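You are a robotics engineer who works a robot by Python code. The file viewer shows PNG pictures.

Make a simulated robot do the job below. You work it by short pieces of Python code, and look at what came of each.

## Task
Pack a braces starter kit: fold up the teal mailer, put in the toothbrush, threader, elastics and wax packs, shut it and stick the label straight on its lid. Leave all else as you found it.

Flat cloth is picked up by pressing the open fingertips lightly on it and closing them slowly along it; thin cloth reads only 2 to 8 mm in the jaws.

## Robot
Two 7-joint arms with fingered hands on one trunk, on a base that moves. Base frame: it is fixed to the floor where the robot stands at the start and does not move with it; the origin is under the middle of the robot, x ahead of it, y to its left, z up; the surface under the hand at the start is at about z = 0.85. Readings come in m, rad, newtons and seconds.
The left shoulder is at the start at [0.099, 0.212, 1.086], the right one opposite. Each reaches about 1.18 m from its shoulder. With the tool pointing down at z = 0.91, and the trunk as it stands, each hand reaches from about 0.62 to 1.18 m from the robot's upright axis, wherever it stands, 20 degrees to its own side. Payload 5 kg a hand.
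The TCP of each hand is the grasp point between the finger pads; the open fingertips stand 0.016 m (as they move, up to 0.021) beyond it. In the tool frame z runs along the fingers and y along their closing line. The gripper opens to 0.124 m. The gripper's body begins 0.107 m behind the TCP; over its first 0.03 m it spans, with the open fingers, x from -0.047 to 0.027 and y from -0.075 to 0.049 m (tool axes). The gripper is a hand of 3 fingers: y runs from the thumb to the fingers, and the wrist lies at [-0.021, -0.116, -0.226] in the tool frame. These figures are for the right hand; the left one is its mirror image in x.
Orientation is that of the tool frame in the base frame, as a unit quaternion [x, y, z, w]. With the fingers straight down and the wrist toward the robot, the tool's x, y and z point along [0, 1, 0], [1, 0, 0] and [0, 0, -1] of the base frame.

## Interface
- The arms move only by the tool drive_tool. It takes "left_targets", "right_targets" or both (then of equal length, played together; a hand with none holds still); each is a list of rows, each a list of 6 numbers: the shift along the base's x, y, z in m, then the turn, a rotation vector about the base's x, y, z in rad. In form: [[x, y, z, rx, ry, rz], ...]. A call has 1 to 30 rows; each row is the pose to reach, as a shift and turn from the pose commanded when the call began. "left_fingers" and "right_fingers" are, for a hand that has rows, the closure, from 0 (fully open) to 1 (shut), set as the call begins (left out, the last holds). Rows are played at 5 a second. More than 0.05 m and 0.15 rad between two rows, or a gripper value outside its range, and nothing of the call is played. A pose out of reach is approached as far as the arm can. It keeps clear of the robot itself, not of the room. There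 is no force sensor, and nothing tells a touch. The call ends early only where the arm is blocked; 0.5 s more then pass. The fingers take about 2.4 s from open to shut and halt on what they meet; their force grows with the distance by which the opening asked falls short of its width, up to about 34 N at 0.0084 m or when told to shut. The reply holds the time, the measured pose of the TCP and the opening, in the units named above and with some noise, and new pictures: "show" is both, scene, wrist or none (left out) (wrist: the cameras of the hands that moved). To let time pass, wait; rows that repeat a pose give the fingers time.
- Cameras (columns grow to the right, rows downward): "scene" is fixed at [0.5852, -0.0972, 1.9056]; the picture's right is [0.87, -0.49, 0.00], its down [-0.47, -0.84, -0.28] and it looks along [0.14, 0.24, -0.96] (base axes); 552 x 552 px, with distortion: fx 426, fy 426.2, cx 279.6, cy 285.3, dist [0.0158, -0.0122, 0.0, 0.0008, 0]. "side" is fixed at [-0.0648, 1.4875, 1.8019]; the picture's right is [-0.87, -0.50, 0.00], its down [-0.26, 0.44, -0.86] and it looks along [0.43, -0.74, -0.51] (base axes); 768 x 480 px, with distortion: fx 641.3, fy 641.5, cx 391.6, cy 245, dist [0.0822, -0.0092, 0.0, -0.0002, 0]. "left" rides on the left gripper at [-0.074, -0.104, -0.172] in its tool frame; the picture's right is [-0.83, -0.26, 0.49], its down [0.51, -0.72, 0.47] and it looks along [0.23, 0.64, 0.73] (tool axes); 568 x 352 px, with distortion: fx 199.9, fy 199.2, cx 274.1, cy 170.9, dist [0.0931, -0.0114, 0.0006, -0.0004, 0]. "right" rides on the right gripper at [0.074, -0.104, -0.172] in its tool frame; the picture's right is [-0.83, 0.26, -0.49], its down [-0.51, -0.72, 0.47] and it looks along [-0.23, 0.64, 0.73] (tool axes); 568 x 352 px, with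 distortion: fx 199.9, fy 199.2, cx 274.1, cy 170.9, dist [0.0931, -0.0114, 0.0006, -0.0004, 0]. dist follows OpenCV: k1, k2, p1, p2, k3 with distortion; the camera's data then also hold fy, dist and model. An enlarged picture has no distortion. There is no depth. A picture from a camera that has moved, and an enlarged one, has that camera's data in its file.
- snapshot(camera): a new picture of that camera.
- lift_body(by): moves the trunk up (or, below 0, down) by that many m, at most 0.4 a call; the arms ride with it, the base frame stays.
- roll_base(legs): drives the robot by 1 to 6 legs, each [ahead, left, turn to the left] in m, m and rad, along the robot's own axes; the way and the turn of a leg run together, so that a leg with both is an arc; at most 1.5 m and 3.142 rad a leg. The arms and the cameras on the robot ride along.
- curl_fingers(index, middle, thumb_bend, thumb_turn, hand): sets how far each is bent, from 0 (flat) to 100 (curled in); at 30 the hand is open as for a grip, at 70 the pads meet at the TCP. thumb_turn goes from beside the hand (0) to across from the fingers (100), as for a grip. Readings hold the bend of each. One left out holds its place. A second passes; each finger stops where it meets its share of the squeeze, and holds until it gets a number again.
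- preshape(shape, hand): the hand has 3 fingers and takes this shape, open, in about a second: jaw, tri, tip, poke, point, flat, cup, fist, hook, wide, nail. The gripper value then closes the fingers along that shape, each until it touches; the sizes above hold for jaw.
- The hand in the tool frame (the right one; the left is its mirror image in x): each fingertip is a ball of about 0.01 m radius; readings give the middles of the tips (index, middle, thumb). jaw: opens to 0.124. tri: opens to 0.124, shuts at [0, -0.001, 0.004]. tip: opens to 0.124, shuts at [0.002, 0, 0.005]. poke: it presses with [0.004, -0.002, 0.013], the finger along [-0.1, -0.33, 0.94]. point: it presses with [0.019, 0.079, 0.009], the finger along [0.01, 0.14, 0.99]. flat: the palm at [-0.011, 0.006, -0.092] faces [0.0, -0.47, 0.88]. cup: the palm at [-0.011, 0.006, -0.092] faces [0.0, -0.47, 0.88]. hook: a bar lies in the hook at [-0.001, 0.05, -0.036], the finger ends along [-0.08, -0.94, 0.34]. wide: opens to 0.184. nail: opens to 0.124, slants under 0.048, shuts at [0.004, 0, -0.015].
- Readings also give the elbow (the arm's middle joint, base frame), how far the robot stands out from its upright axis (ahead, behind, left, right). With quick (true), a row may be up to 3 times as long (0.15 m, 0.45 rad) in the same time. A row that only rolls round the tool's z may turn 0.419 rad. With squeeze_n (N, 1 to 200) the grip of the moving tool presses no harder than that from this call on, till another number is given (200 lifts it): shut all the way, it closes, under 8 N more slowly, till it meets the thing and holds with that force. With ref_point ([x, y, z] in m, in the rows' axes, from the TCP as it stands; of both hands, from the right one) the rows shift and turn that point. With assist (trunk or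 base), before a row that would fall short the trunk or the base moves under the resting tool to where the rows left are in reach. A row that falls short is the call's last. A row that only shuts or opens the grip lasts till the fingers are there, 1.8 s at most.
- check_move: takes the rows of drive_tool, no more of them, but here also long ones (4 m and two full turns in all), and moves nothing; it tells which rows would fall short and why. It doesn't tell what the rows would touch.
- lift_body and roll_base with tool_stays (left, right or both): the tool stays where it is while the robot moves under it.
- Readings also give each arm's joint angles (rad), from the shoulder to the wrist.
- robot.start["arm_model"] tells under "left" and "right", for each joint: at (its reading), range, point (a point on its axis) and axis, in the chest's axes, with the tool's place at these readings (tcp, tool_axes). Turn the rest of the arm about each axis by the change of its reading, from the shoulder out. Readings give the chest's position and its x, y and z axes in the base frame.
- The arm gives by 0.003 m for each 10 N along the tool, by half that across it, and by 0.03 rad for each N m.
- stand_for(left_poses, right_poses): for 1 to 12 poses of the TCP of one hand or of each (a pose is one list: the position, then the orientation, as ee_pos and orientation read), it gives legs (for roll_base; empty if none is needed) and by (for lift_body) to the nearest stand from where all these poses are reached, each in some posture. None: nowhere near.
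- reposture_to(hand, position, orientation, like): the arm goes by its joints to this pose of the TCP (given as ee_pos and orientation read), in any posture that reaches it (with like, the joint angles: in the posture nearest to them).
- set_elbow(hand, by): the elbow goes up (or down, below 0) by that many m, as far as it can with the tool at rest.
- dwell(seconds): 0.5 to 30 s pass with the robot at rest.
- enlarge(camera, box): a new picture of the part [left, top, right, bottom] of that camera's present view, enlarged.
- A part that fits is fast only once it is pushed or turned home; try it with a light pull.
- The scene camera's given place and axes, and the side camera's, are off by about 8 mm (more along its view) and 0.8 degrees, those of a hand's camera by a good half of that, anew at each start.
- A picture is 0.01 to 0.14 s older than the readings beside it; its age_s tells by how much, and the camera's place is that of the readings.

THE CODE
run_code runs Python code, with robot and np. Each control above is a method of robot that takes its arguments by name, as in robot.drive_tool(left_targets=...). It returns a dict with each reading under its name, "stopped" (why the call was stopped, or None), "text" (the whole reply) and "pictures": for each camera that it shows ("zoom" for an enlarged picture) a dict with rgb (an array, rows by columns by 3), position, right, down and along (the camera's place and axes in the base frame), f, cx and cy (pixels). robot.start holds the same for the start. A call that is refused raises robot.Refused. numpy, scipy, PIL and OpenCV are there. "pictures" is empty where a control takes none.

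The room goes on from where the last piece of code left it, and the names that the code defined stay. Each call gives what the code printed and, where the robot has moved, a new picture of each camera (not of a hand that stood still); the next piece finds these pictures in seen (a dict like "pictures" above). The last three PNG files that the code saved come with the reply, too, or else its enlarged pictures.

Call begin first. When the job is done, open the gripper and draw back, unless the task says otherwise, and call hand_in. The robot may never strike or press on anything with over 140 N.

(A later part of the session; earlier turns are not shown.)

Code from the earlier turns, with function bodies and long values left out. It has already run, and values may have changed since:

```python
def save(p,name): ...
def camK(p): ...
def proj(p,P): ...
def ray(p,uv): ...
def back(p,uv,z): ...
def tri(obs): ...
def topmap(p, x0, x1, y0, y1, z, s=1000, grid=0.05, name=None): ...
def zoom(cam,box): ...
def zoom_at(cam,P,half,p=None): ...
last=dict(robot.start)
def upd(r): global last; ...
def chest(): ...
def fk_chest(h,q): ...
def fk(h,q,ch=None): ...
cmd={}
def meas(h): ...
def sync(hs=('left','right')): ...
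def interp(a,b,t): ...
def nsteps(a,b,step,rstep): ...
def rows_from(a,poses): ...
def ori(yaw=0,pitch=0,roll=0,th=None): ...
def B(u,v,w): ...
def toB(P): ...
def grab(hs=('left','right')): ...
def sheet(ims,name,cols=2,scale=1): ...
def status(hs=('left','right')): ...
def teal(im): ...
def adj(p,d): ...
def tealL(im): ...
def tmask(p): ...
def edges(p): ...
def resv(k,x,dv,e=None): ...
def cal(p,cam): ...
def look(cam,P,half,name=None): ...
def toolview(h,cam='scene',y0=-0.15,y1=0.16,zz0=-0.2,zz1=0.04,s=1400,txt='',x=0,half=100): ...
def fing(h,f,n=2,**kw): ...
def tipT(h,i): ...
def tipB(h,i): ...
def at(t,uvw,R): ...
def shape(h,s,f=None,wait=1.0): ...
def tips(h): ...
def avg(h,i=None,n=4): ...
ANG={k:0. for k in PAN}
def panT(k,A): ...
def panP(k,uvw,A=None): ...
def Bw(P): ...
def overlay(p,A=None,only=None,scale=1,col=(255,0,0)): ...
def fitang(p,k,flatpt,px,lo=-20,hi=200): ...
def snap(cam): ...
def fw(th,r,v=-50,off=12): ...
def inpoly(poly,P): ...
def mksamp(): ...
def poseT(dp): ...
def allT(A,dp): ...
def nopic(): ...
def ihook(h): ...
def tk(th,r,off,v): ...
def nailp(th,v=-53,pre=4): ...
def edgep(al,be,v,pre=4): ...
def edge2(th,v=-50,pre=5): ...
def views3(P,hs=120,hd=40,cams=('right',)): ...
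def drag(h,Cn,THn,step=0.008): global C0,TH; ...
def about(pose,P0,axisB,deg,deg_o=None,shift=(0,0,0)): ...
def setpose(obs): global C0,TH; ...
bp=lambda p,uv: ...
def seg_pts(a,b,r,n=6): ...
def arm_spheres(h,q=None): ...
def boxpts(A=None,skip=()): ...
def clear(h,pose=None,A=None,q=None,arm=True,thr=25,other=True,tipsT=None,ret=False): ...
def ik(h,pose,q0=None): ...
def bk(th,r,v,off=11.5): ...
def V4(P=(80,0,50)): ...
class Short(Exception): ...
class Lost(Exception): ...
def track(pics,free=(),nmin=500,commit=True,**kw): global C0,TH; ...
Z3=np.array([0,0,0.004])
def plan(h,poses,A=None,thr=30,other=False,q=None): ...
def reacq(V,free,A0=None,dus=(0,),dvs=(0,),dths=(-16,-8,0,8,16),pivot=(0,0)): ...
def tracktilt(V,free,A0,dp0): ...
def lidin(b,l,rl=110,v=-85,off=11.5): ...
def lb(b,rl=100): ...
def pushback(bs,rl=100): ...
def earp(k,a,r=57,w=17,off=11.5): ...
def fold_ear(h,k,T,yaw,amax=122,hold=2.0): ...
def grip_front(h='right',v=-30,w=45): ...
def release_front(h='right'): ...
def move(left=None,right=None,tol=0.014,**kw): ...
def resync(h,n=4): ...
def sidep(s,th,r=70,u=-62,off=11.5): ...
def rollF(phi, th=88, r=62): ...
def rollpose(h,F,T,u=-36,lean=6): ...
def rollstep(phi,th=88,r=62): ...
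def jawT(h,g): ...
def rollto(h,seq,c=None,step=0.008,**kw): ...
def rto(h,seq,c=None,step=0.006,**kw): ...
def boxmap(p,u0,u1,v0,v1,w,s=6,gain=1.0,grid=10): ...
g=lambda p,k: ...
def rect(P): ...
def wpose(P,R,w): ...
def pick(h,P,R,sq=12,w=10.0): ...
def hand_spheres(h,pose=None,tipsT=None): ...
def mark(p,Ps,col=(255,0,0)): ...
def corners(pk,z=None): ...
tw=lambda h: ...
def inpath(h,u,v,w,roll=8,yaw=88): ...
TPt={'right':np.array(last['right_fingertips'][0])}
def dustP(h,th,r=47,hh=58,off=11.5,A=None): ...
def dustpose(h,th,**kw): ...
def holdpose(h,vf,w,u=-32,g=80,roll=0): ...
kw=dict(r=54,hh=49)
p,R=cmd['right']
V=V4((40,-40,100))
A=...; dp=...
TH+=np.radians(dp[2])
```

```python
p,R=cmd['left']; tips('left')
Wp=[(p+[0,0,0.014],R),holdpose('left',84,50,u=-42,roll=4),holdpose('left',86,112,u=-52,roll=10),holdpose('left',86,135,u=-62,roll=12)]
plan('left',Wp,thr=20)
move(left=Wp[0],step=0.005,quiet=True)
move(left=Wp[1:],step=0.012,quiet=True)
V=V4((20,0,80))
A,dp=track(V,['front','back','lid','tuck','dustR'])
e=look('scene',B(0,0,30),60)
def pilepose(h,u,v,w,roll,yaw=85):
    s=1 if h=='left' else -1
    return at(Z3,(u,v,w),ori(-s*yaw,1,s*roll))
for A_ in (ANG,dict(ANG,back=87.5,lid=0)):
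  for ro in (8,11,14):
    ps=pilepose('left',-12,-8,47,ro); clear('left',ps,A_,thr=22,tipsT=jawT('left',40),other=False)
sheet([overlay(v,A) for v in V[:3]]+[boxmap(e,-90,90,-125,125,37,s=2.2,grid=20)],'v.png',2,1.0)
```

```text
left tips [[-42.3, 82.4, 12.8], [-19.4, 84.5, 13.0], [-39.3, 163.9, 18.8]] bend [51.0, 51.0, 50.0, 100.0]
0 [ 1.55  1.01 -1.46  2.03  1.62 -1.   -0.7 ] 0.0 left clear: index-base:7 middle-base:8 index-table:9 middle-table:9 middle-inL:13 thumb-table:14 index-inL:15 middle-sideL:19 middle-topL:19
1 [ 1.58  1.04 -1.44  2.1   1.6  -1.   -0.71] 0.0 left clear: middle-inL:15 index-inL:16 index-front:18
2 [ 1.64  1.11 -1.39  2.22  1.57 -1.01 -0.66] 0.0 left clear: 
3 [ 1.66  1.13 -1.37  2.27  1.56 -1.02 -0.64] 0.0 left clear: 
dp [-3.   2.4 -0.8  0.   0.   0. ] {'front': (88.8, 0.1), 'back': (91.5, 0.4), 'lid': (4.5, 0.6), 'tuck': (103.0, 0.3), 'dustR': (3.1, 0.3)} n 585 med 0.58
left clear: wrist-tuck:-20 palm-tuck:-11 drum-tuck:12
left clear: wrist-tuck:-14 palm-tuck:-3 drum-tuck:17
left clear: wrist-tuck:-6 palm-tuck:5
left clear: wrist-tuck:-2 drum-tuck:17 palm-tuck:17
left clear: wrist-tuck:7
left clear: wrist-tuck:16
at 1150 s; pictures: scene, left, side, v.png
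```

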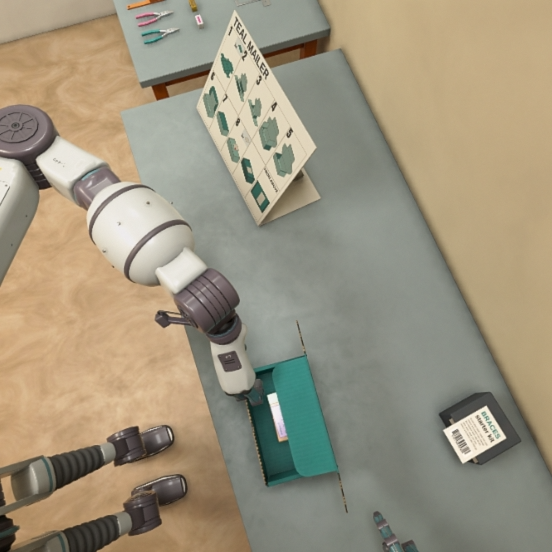

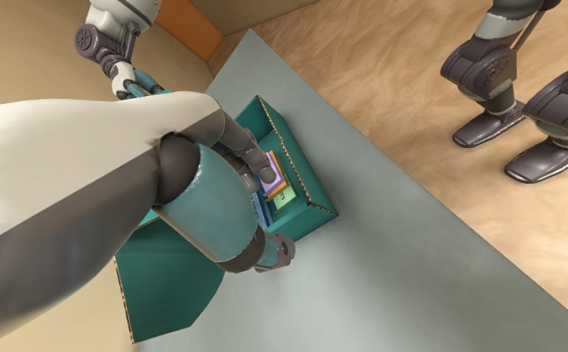

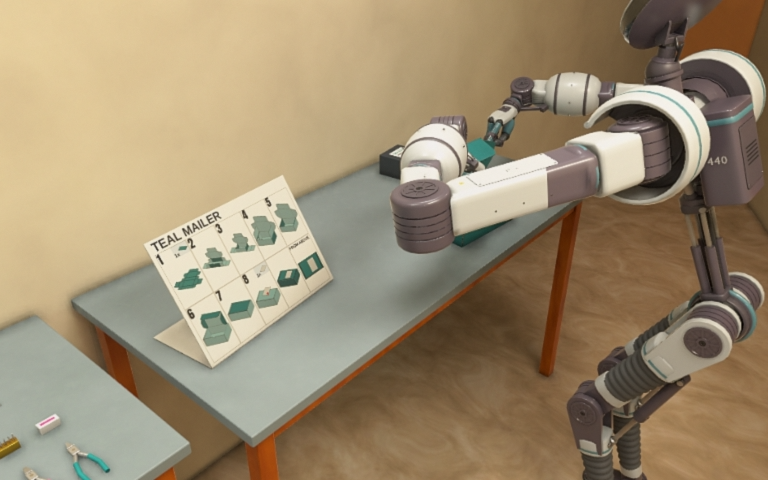

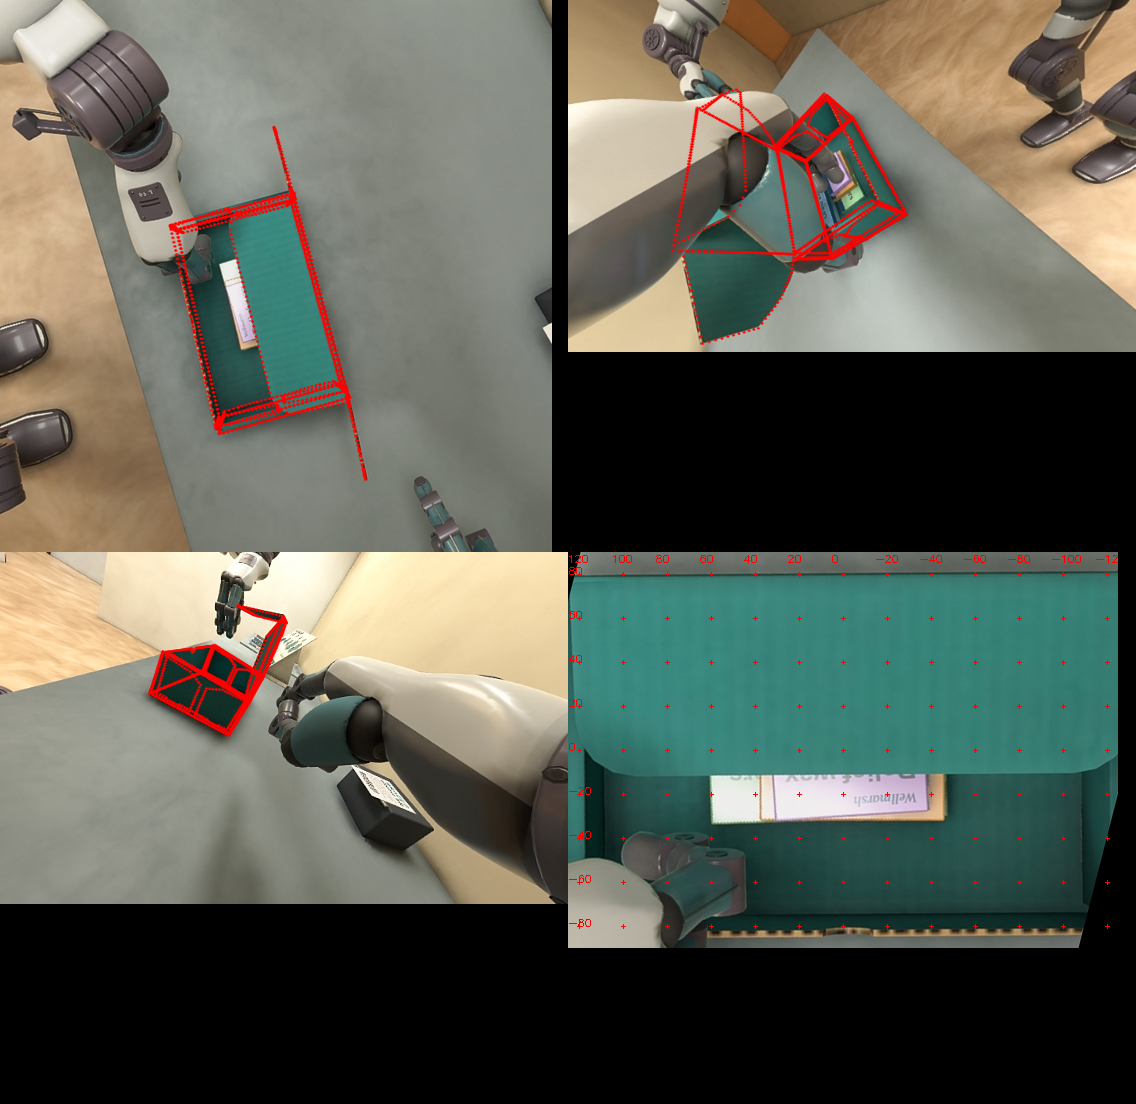

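```python
Wp=[pilepose('left',-55,30,135,16),pilepose('left',-40,-3,100,18),pilepose('left',-16,-3,62,20),pilepose('left',-10,-3,52,20)]
fing('left',(143-40)/122,4)
plan('left',Wp,thr=15)
move(left=Wp,step=0.012,quiet=True)
move(left=pilepose('left',-9,-3,45,20),step=0.003,hold=1,quiet=True); tips('left'); print(np.round(toB(meas('left')[0])-toB(cmd['left'][0]),1))
move(left=pilepose('left',-9,-3,42,8),step=0.003,rstep=0.025,hold=2,quiet=True); tips('left'); print(np.round(toB(meas('left')[0])-toB(cmd['left'][0]),1))
V=V4((20,0,80))
A,dp=track(V,['back','lid','tuck','dustR'],A0=dict(ANG,back=89,lid=1),commit=False)
sheet([overlay(v,A) for v in V],'v.png',2,1.0)
```

```text
0 [ 1.61  0.99 -1.37  2.33  1.29 -0.92 -0.33] 0.0 left clear: 
1 [ 1.55  0.9  -1.4   2.29  1.14 -0.91 -0.27] 0.0 left clear: 
2 [ 1.51  0.88 -1.43  2.22  1.07 -0.85 -0.31] 0.0 left clear: 
3 [ 1.5   0.88 -1.43  2.2   1.06 -0.83 -0.33] 0.0 left clear: wrist-tuck:9
left tips [[-18.3, -21.5, 51.2], [4.0, -21.5, 58.0], [-13.6, 17.5, 53.2]] bend [66.0, 64.0, 64.0, 100.0]
[-2.6 -0.4  8.3]
left tips [[-16.0, -21.0, 50.7], [7.4, -20.0, 53.5], [-10.7, 19.0, 51.7]] bend [64.0, 64.0, 64.0, 100.0]
[0.2 1.1 9.7]
dp [-0.3 -0.1 -0.1  0.   0.   0. ] {'back': (88.2, 0.2), 'lid': (-3.4, 0.3), 'tuck': (110.2, 0.2), 'dustR': (1.3, 0.3)} n 558 med 0.62
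at 1160 s; pictures: scene, left, side, v.png
```

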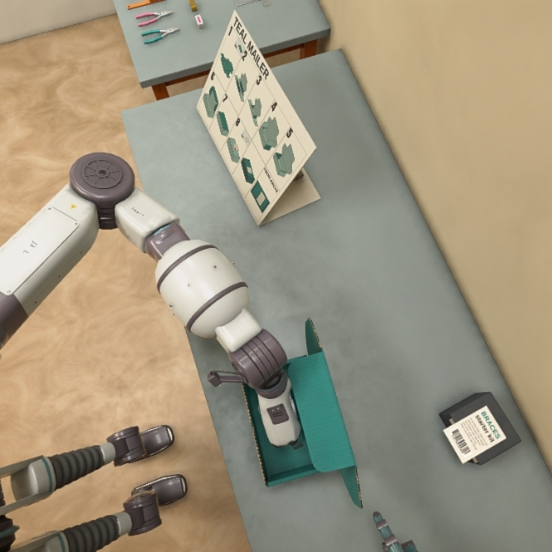

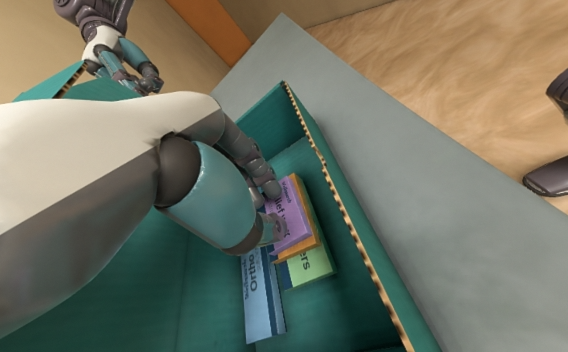

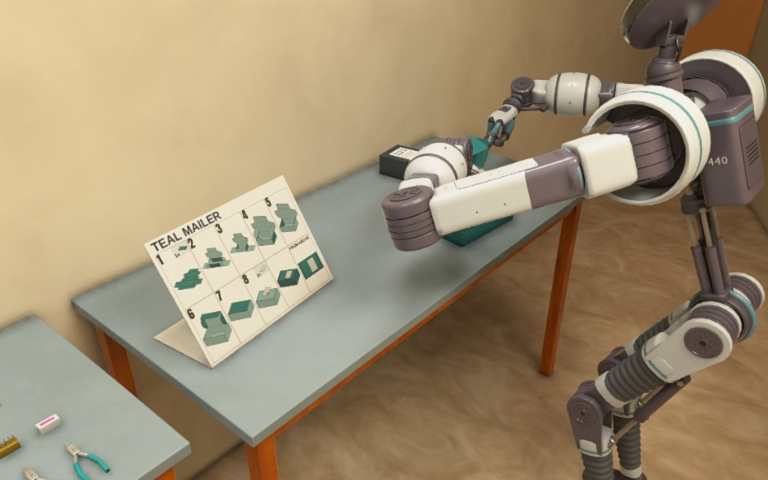

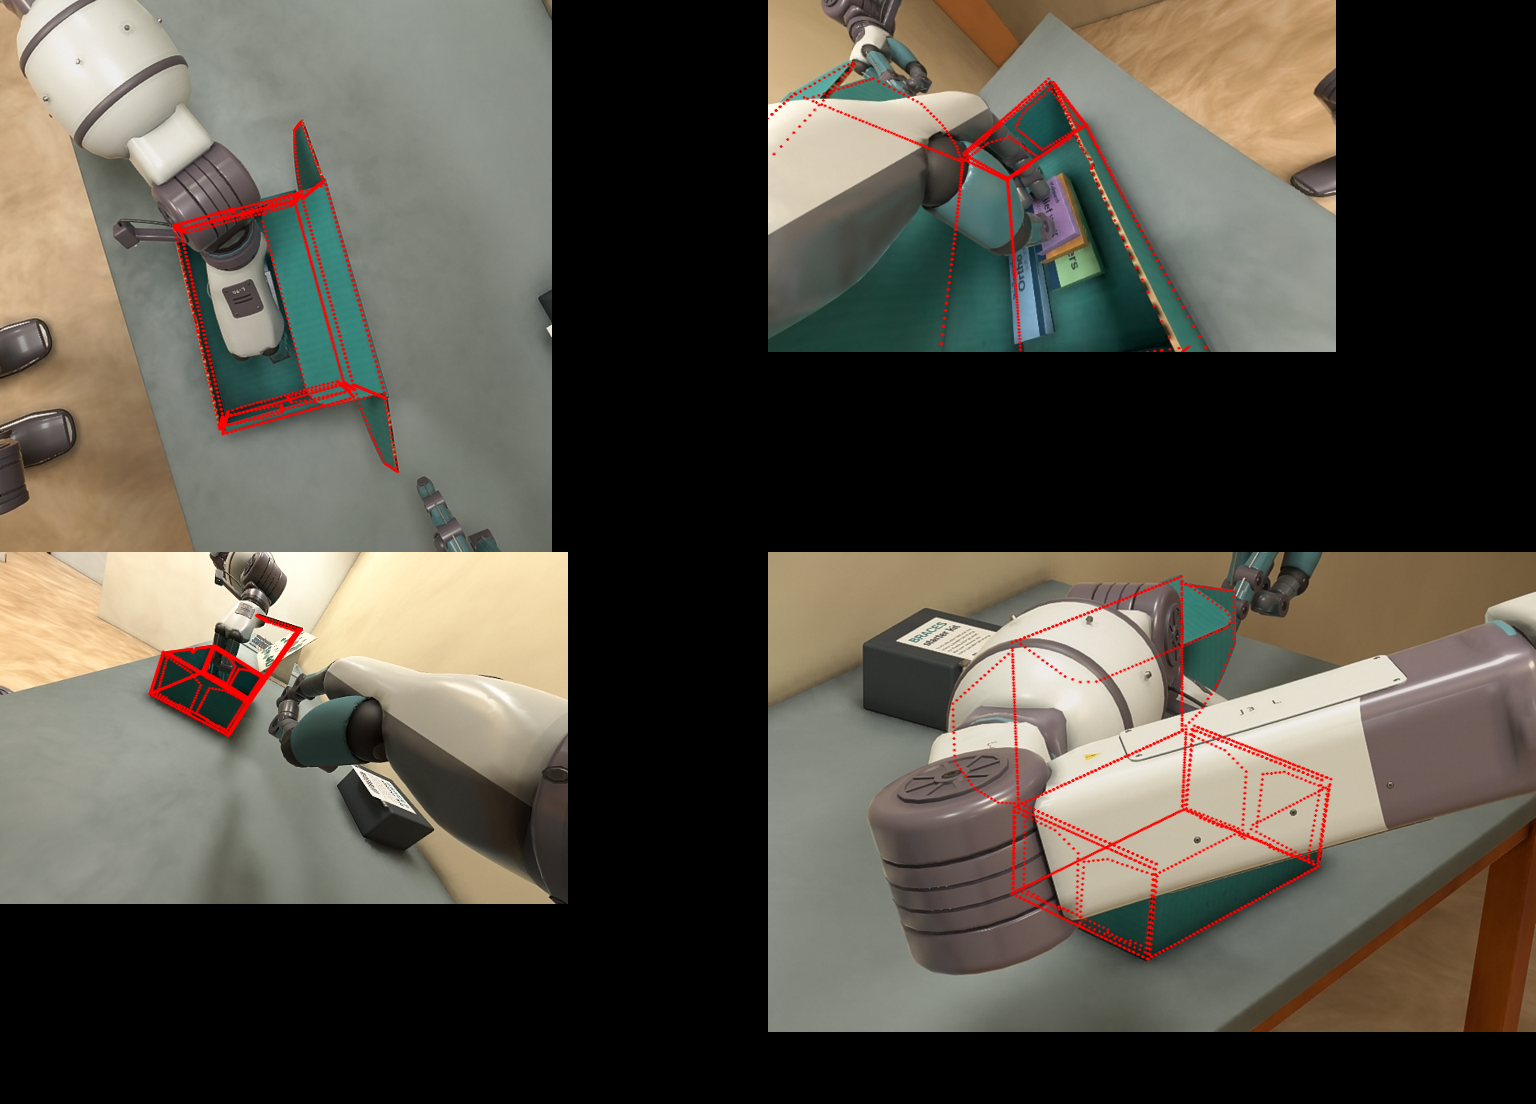

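```python
C0=B(dp[0],dp[1],0); TH+=np.radians(dp[2]); ANG.update(A)
p,R=cmd['left']; move(left=(p+[0,0,0.0015],R),quiet=True)
kw=dict(r=56,hh=56)
ps=dustpose('right',-16,**kw); off=B(0,-60,10)-B(0,0,0)
move(right=[(ps[0]+off,ps[1]),ps],step=0.012,quiet=True)
move(right=[dustpose('right',t,**kw) for t in (0,15,30,45)],step=0.005,rstep=0.05,hold=1,quiet=True); tips('right'); print(np.round(dustP('right',45,**kw)))
V=V4((40,-40,100))
for d0 in (25,38):
    A,dp=track(V,['back','lid','tuck','dustR'],A0=dict(ANG,dustR=d0,tuck=113),commit=False)
sheet([overlay(v,A) for v in V],'v.png',2,1.0)
```

```text
right tips [[57.9, -158.3, 143.6], [90.6, -267.9, 166.0], [54.0, -210.2, 155.3]] bend [28.0, 100.0, 100.0, 87.0]
[  55. -158.  143.]
dp [ 1.2 -0.4  0.1  0.   0.   0. ] {'back': (88.7, 0.2), 'lid': (-2.2, 0.4), 'tuck': (102.1, 0.3), 'dustR': (42.1, 0.3)} n 597 med 0.54
dp [ 1.2 -0.4  0.1  0.   0.   0. ] {'back': (88.7, 0.2), 'lid': (-2.2, 0.4), 'tuck': (102.1, 0.3), 'dustR': (42.1, 0.3)} n 597 med 0.55
at 1168 s; pictures: scene, right, side, v.png
```

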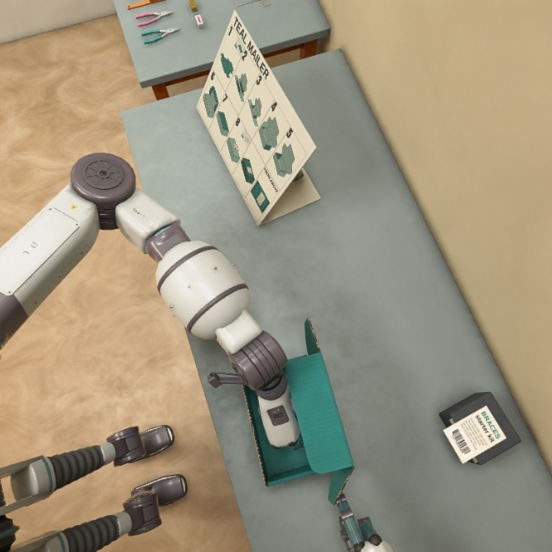

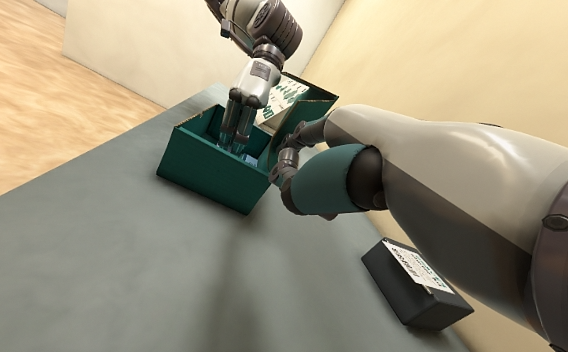

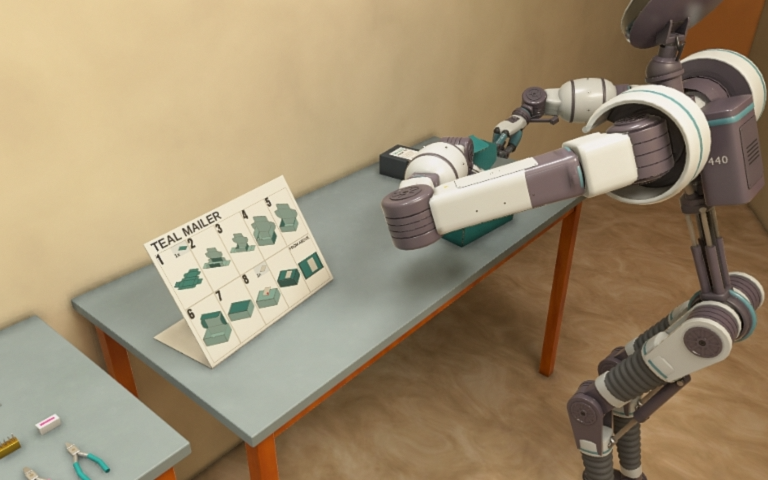

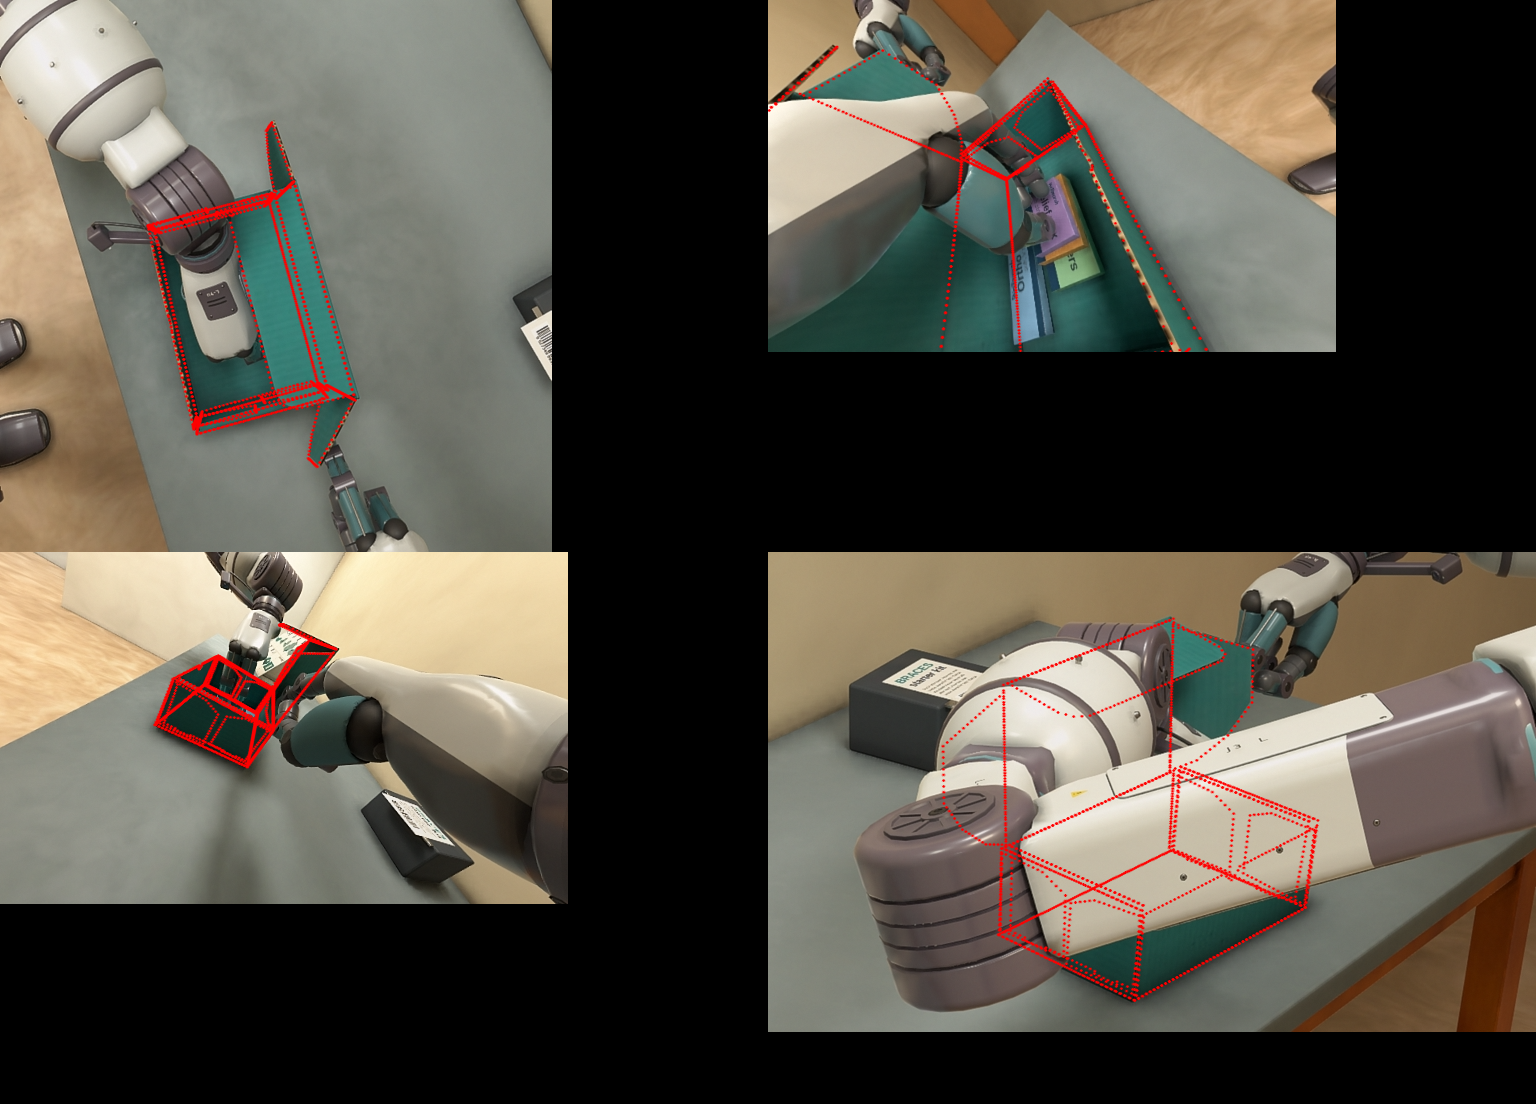

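```python
C0=B(dp[0],dp[1],0); TH+=np.radians(dp[2]); ANG.update(A)
clear('left',None,dict(ANG,dustR=138),thr=25)
kw=dict(r=54,hh=58)
plan('right',[dustpose('right',t,**kw) for t in (90,138)],[dict(ANG,dustR=90),dict(ANG,dustR=138)],thr=25,other=True)
move(right=[dustpose('right',t,**kw) for t in (60,75,90,105)],step=0.006,rstep=0.05,hold=1,quiet=True); tips('right'); print(np.round(dustP('right',105,**kw)))
V=V4((40,-40,100))
A,dp=track(V,['back','lid','tuck','dustR'],A0=dict(ANG,dustR=101),commit=False)
sheet([overlay(v,A) for v in V],'v.png',2,1.0)
```

```text
left clear: wrist-tuck:-3 palm-tuck:15 drum-tuck:19
0 [ 1.01  1.15 -0.95  1.89  2.58 -0.67 -1.56] 0.0 right clear: index-dustR:1
1 [ 0.8   1.05 -0.8   1.95  2.67 -0.45 -1.7 ] 0.0 right clear: index-dustR:1
right tips [[32.7, -109.2, 145.3], [40.6, -222.7, 131.2], [16.6, -158.3, 139.3]] bend [29.0, 100.0, 100.0, 87.0]
[  29. -107.  146.]
dp [-0.7 -0.2 -0.2  0.   0.   0. ] {'back': (88.5, 0.3), 'lid': (-1.6, 0.4), 'tuck': (101.9, 0.2), 'dustR': (106.9, 0.3)} n 575 med 0.64
at 1172 s; pictures: scene, right, side, v.png
```

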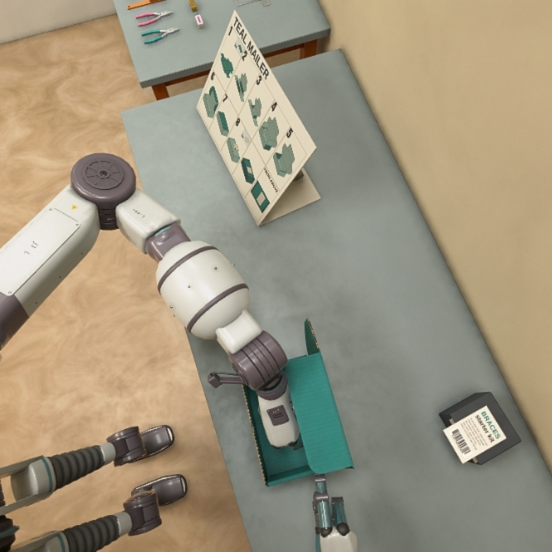

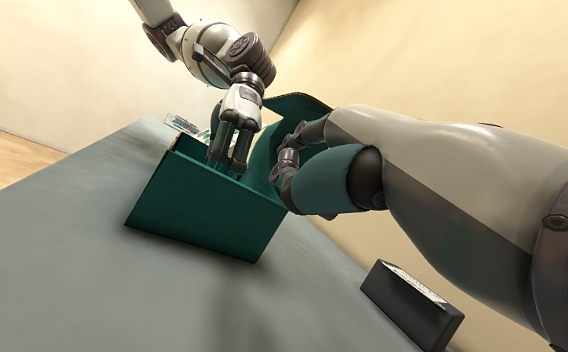

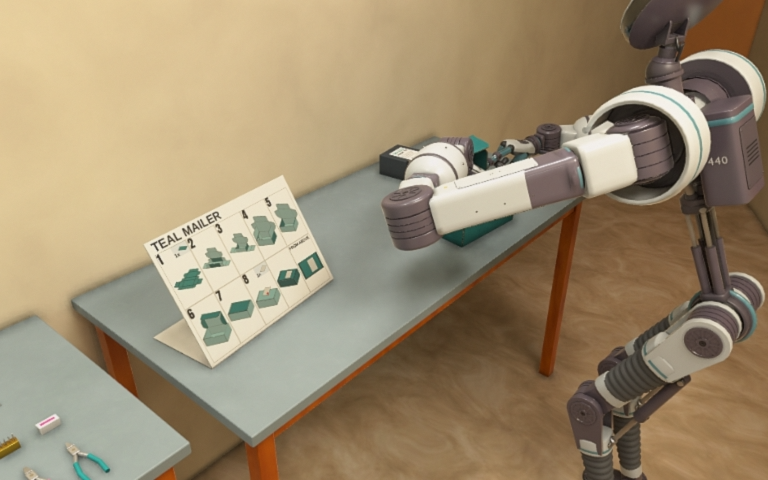

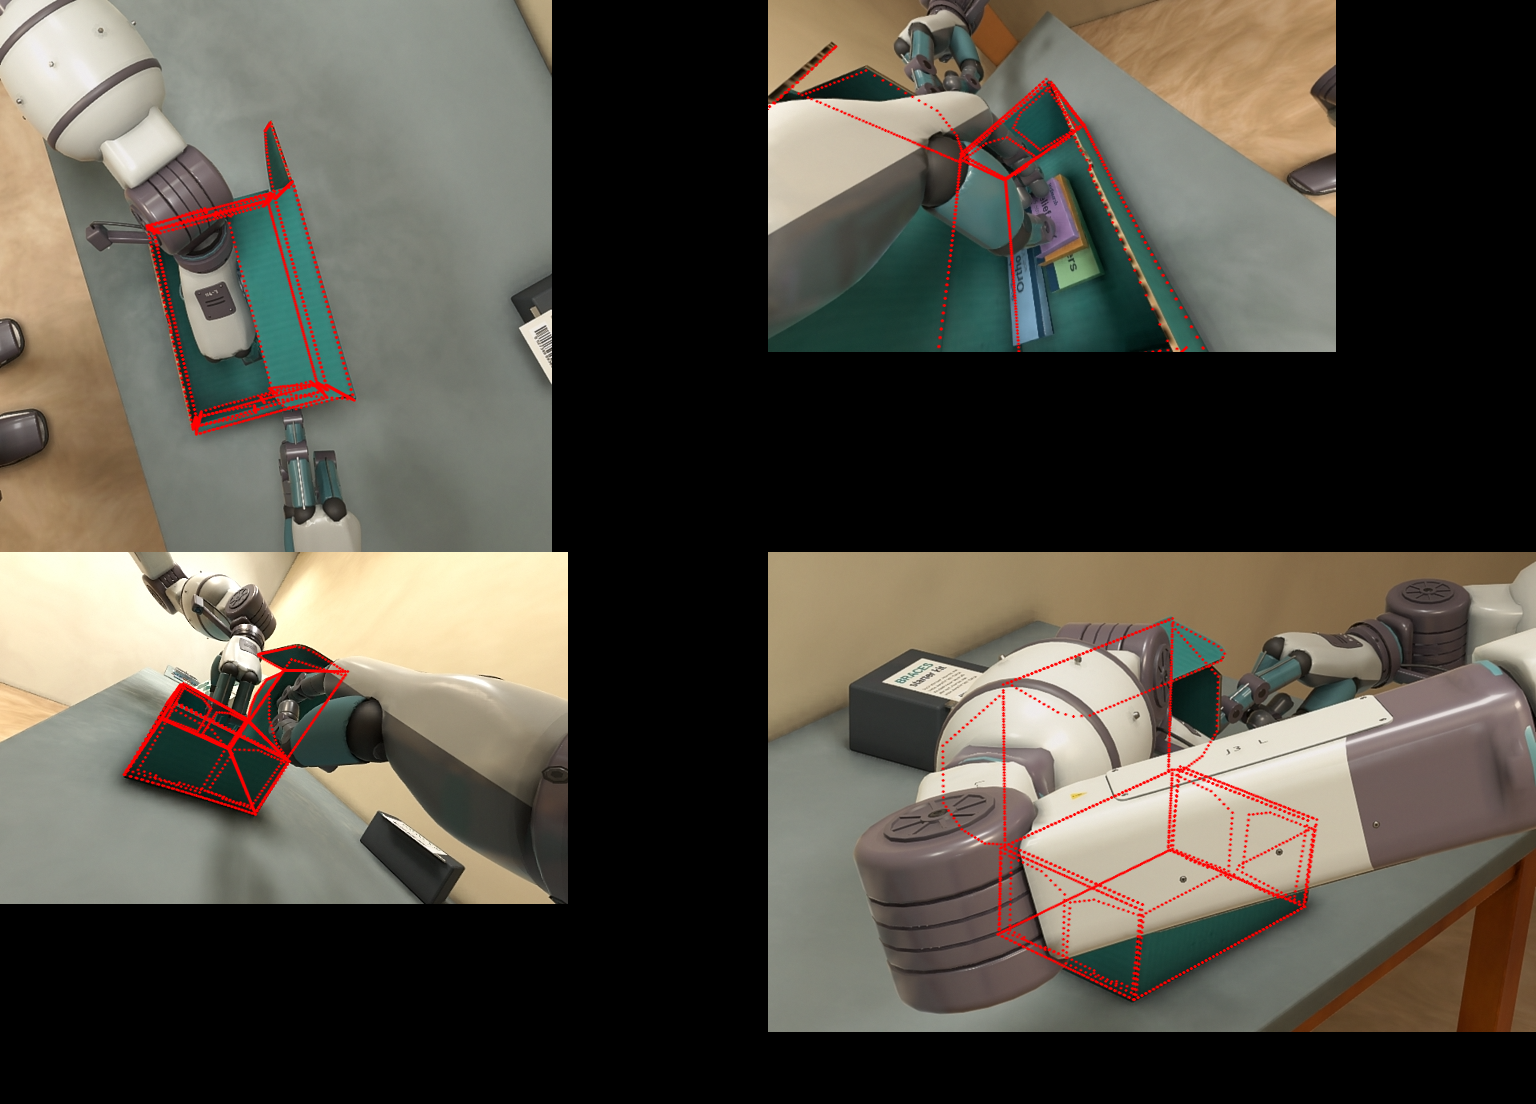

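```python
move(right=[dustpose('right',t,**kw) for t in (118,130,138)],step=0.005,rstep=0.05,hold=1,quiet=True); tips('right'); print(np.round(dustP('right',138,**kw)))
upd(robot.dwell(seconds=5))
V=V4((40,-40,100))
A,dp=track(V,['back','lid','tuck','dustR'],A0=dict(ANG,dustR=131),commit=False)
V1=[overlay(v,A) for v in V[1:3]]
p,R=cmd['right']
move(right=[dustpose('right',t,**kw) for t in (120,100)]+[at(TPt['right'],(10,-165,150),ori(80,45,0))],step=0.008,rstep=0.05,hold=1,quiet=True)
upd(robot.dwell(seconds=2))
V=V4((40,-40,100))
for d0 in (90,102):
    A,dp=track(V,['back','lid','tuck','dustR'],A0=dict(ANG,dustR=d0),commit=False)
sheet(V1+[overlay(v,A) for v in V[1:3]],'v.png',2,1.0)
```

```text
right tips [[40.5, -80.1, 144.6], [37.8, -193.8, 122.2], [20.4, -127.9, 134.1]] bend [28.0, 100.0, 100.0, 87.0]
[ 39. -78. 145.]
dp [-1.1  0.9 -0.   0.   0.   0. ] {'back': (85.5, 0.3), 'lid': (-2.2, 0.5), 'tuck': (99.5, 0.2), 'dustR': (120.1, 4.5)} n 478 med 0.51
dp [-0.5  0.3 -0.   0.   0.   0. ] {'back': (85.2, 0.3), 'lid': (0.1, 0.4), 'tuck': (100.4, 0.2), 'dustR': (94.7, 0.5)} n 456 med 0.41
dp [-0.5  0.2 -0.   0.   0.   0. ] {'back': (85.4, 0.3), 'lid': (-0.2, 0.4), 'tuck': (100.6, 0.2), 'dustR': (105.5, 0.3)} n 473 med 0.4
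at 1185 s; pictures: scene, right, side, v.png
```

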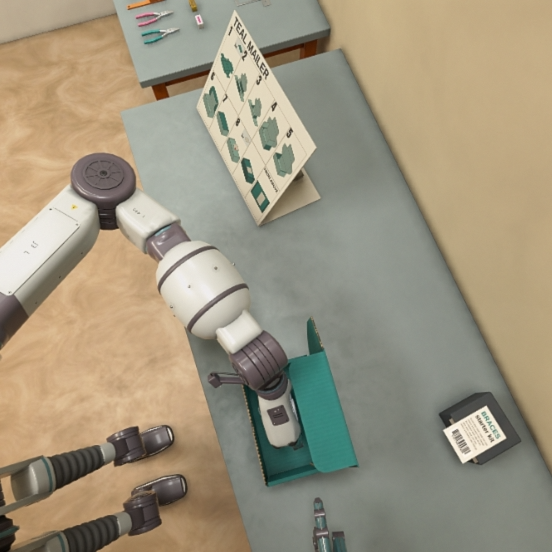

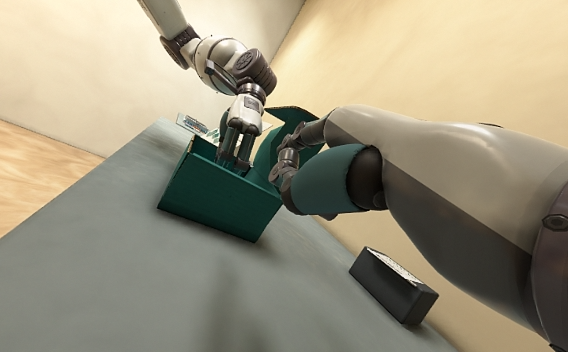

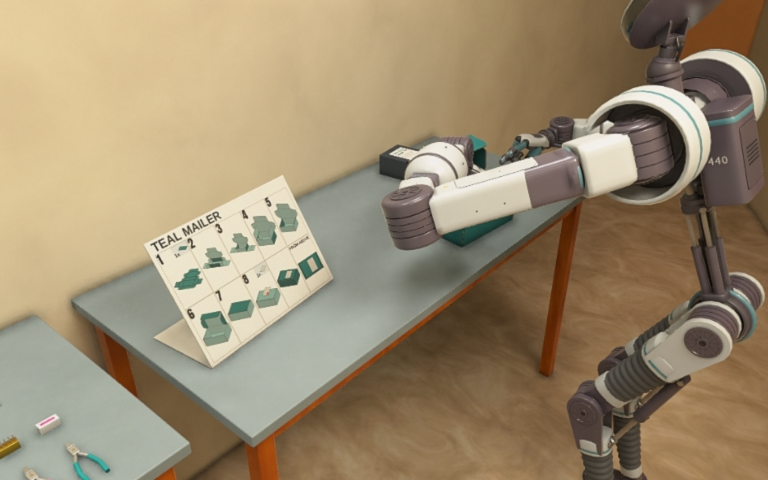

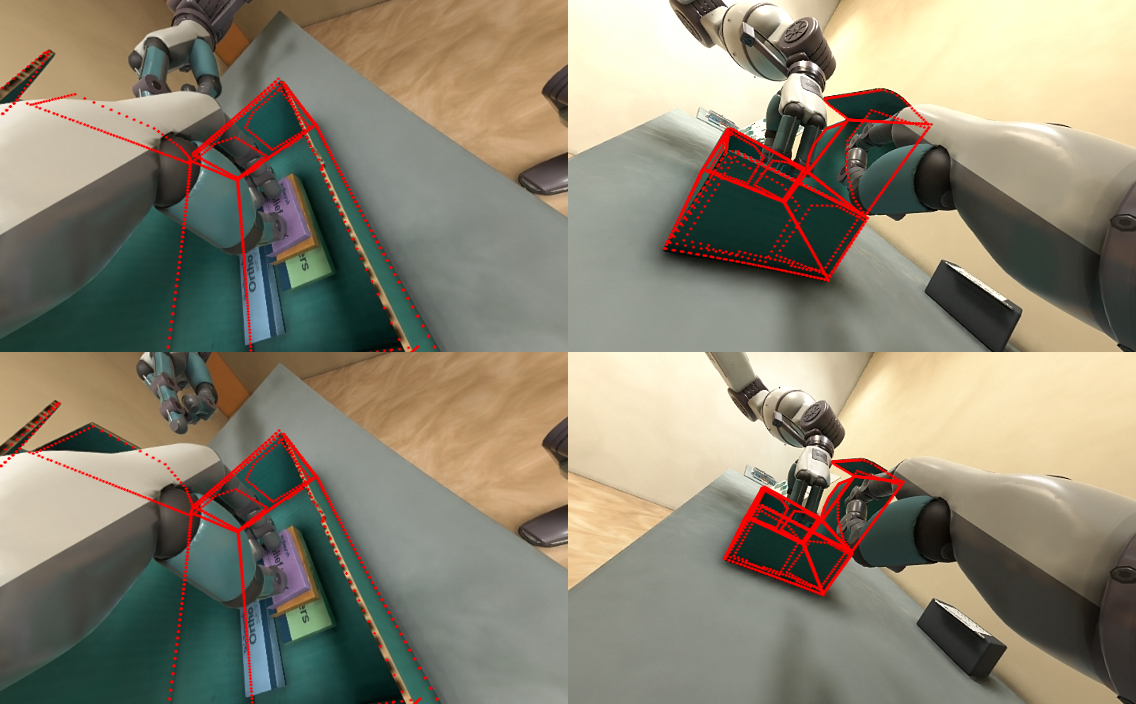

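```python
ANG.update(A); ANG['dustR']=100
move(right=at(TPt['right'],(-50,-215,180),ori(75,25,0)),step=0.015,quiet=True)
move(left=pilepose('left',-10,-3,50,14),step=0.003,rstep=0.03,quiet=True)
move(left=[pilepose('left',-14,-3,64,16),pilepose('left',-38,-3,100,16),pilepose('left',-55,40,140,14),at(Z3,(-70,200,180),ori(-70,15,3))],step=0.015,quiet=True)
upd(robot.preshape(shape='point',hand='left')); shape('right','jaw',(143-40)/122,wait=1.0)
TPt['left']=np.array(last['left_fingertips'][0]); print(TPt, last['right_fingertips'])
V=V4((20,0,100))
A,dp=track(V,['front','back','lid','tuck','dustR','dustL'])
kw=dict(r=56,hh=56)
ps=dustpose('left',-16,**kw); off=B(0,60,10)-B(0,0,0)
Wp=[at(TPt['left'],(10,235,170),ori(-80,15,0)),(ps[0]+off,ps[1]),ps]+[dustpose('left',t,**kw) for t in (0,30,60,90,115,138)]
plan('left',Wp,[ANG]*3+[dict(ANG,dustL=t) for t in (0,30,60,90,115,138)],thr=60)
sheet([overlay(v,A) for v in V],'v.png',2,1.0)
```

```text
{'right': array([0.0191, 0.0775, 0.0004]), 'left': array([-0.0191,  0.077 ,  0.    ])} [[0.0081, 0.02, 0.005], [-0.0163, 0.0196, 0.0052], [0.0005, -0.0213, 0.0039]]
dp [1.  0.4 0.4 0.  0.  0. ] {'front': (86.7, 0.1), 'back': (88.0, 0.2), 'lid': (-2.6, 0.4), 'tuck': (99.8, 0.2), 'dustR': (106.7, 0.3), 'dustL': (-4.2, 0.3)} n 776 med 0.57
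0 [ 1.48  1.29 -1.19  1.76  2.28 -1.11 -1.27] 0.0 left clear: 
1 [ 1.6   0.86 -1.24  1.16  2.31 -1.54 -1.44] 0.0 left clear: drum-card:-1 wrist-card:21 fore-card:27 index-dustL:31
2 [ 1.58  0.83 -1.25  1.25  2.29 -1.45 -1.37] 0.0 left clear: index-dustL:12 thumb-dustL:20 index-lid:50 drum-card:53 palm-dustL:54
3 [ 1.57  0.87 -1.25  1.3   2.3  -1.44 -1.36] 0.0 left clear: index-dustL:1 thumb-dustL:19 drum-card:48 index-lid:51 palm-dustL:52
4 [ 1.47  0.98 -1.19  1.45  2.38 -1.29 -1.42] 0.0 left clear: index-dustL:1 thumb-dustL:29 drum-card:44 index-lid:51
5 [ 1.34  1.06 -1.14  1.58  2.49 -1.13 -1.52] 0.0 left clear: index-dustL:1 thumb-dustL:40 index-lid:49 index-topL:54 index-sideL:55 index-inL:58
6 [ 1.18  1.09 -1.07  1.67  2.66 -0.97 -1.64] 0.0 left clear: index-dustL:1 index-lid:47 index-topL:47 thumb-dustL:47 index-inL:48 index-sideL:48 index-tuck:51 index-ebL:54
7 [ 1.05  1.08 -1.    1.73  2.78 -0.84 -1.76] 0.0 left clear: index-dustL:1 index-tuck:41 thumb-topL:42 thumb-sideL:43 index-lid:45 thumb-inL:46 thumb-dustL:47 index-inL:48 index-topL:49 index-sideL:52 thumb-ebL:52 index-ebL:56 thumb-efL:59
8 [ 1.01  1.07 -0.97  1.77  2.8  -0.73 -1.79] 0.0 left clear: index-dustL:1 thumb-topL:33 thumb-sideL:34 index-lid:35 index-tuck:35 thumb-inL:35 thumb-dustL:42 thumb-ebL:42 thumb-lid:53 index-inL:55 index-topL:55 thumb-efL:56 index-sideL:58
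at 1201 s; pictures: scene, right, left, side, v.png
```

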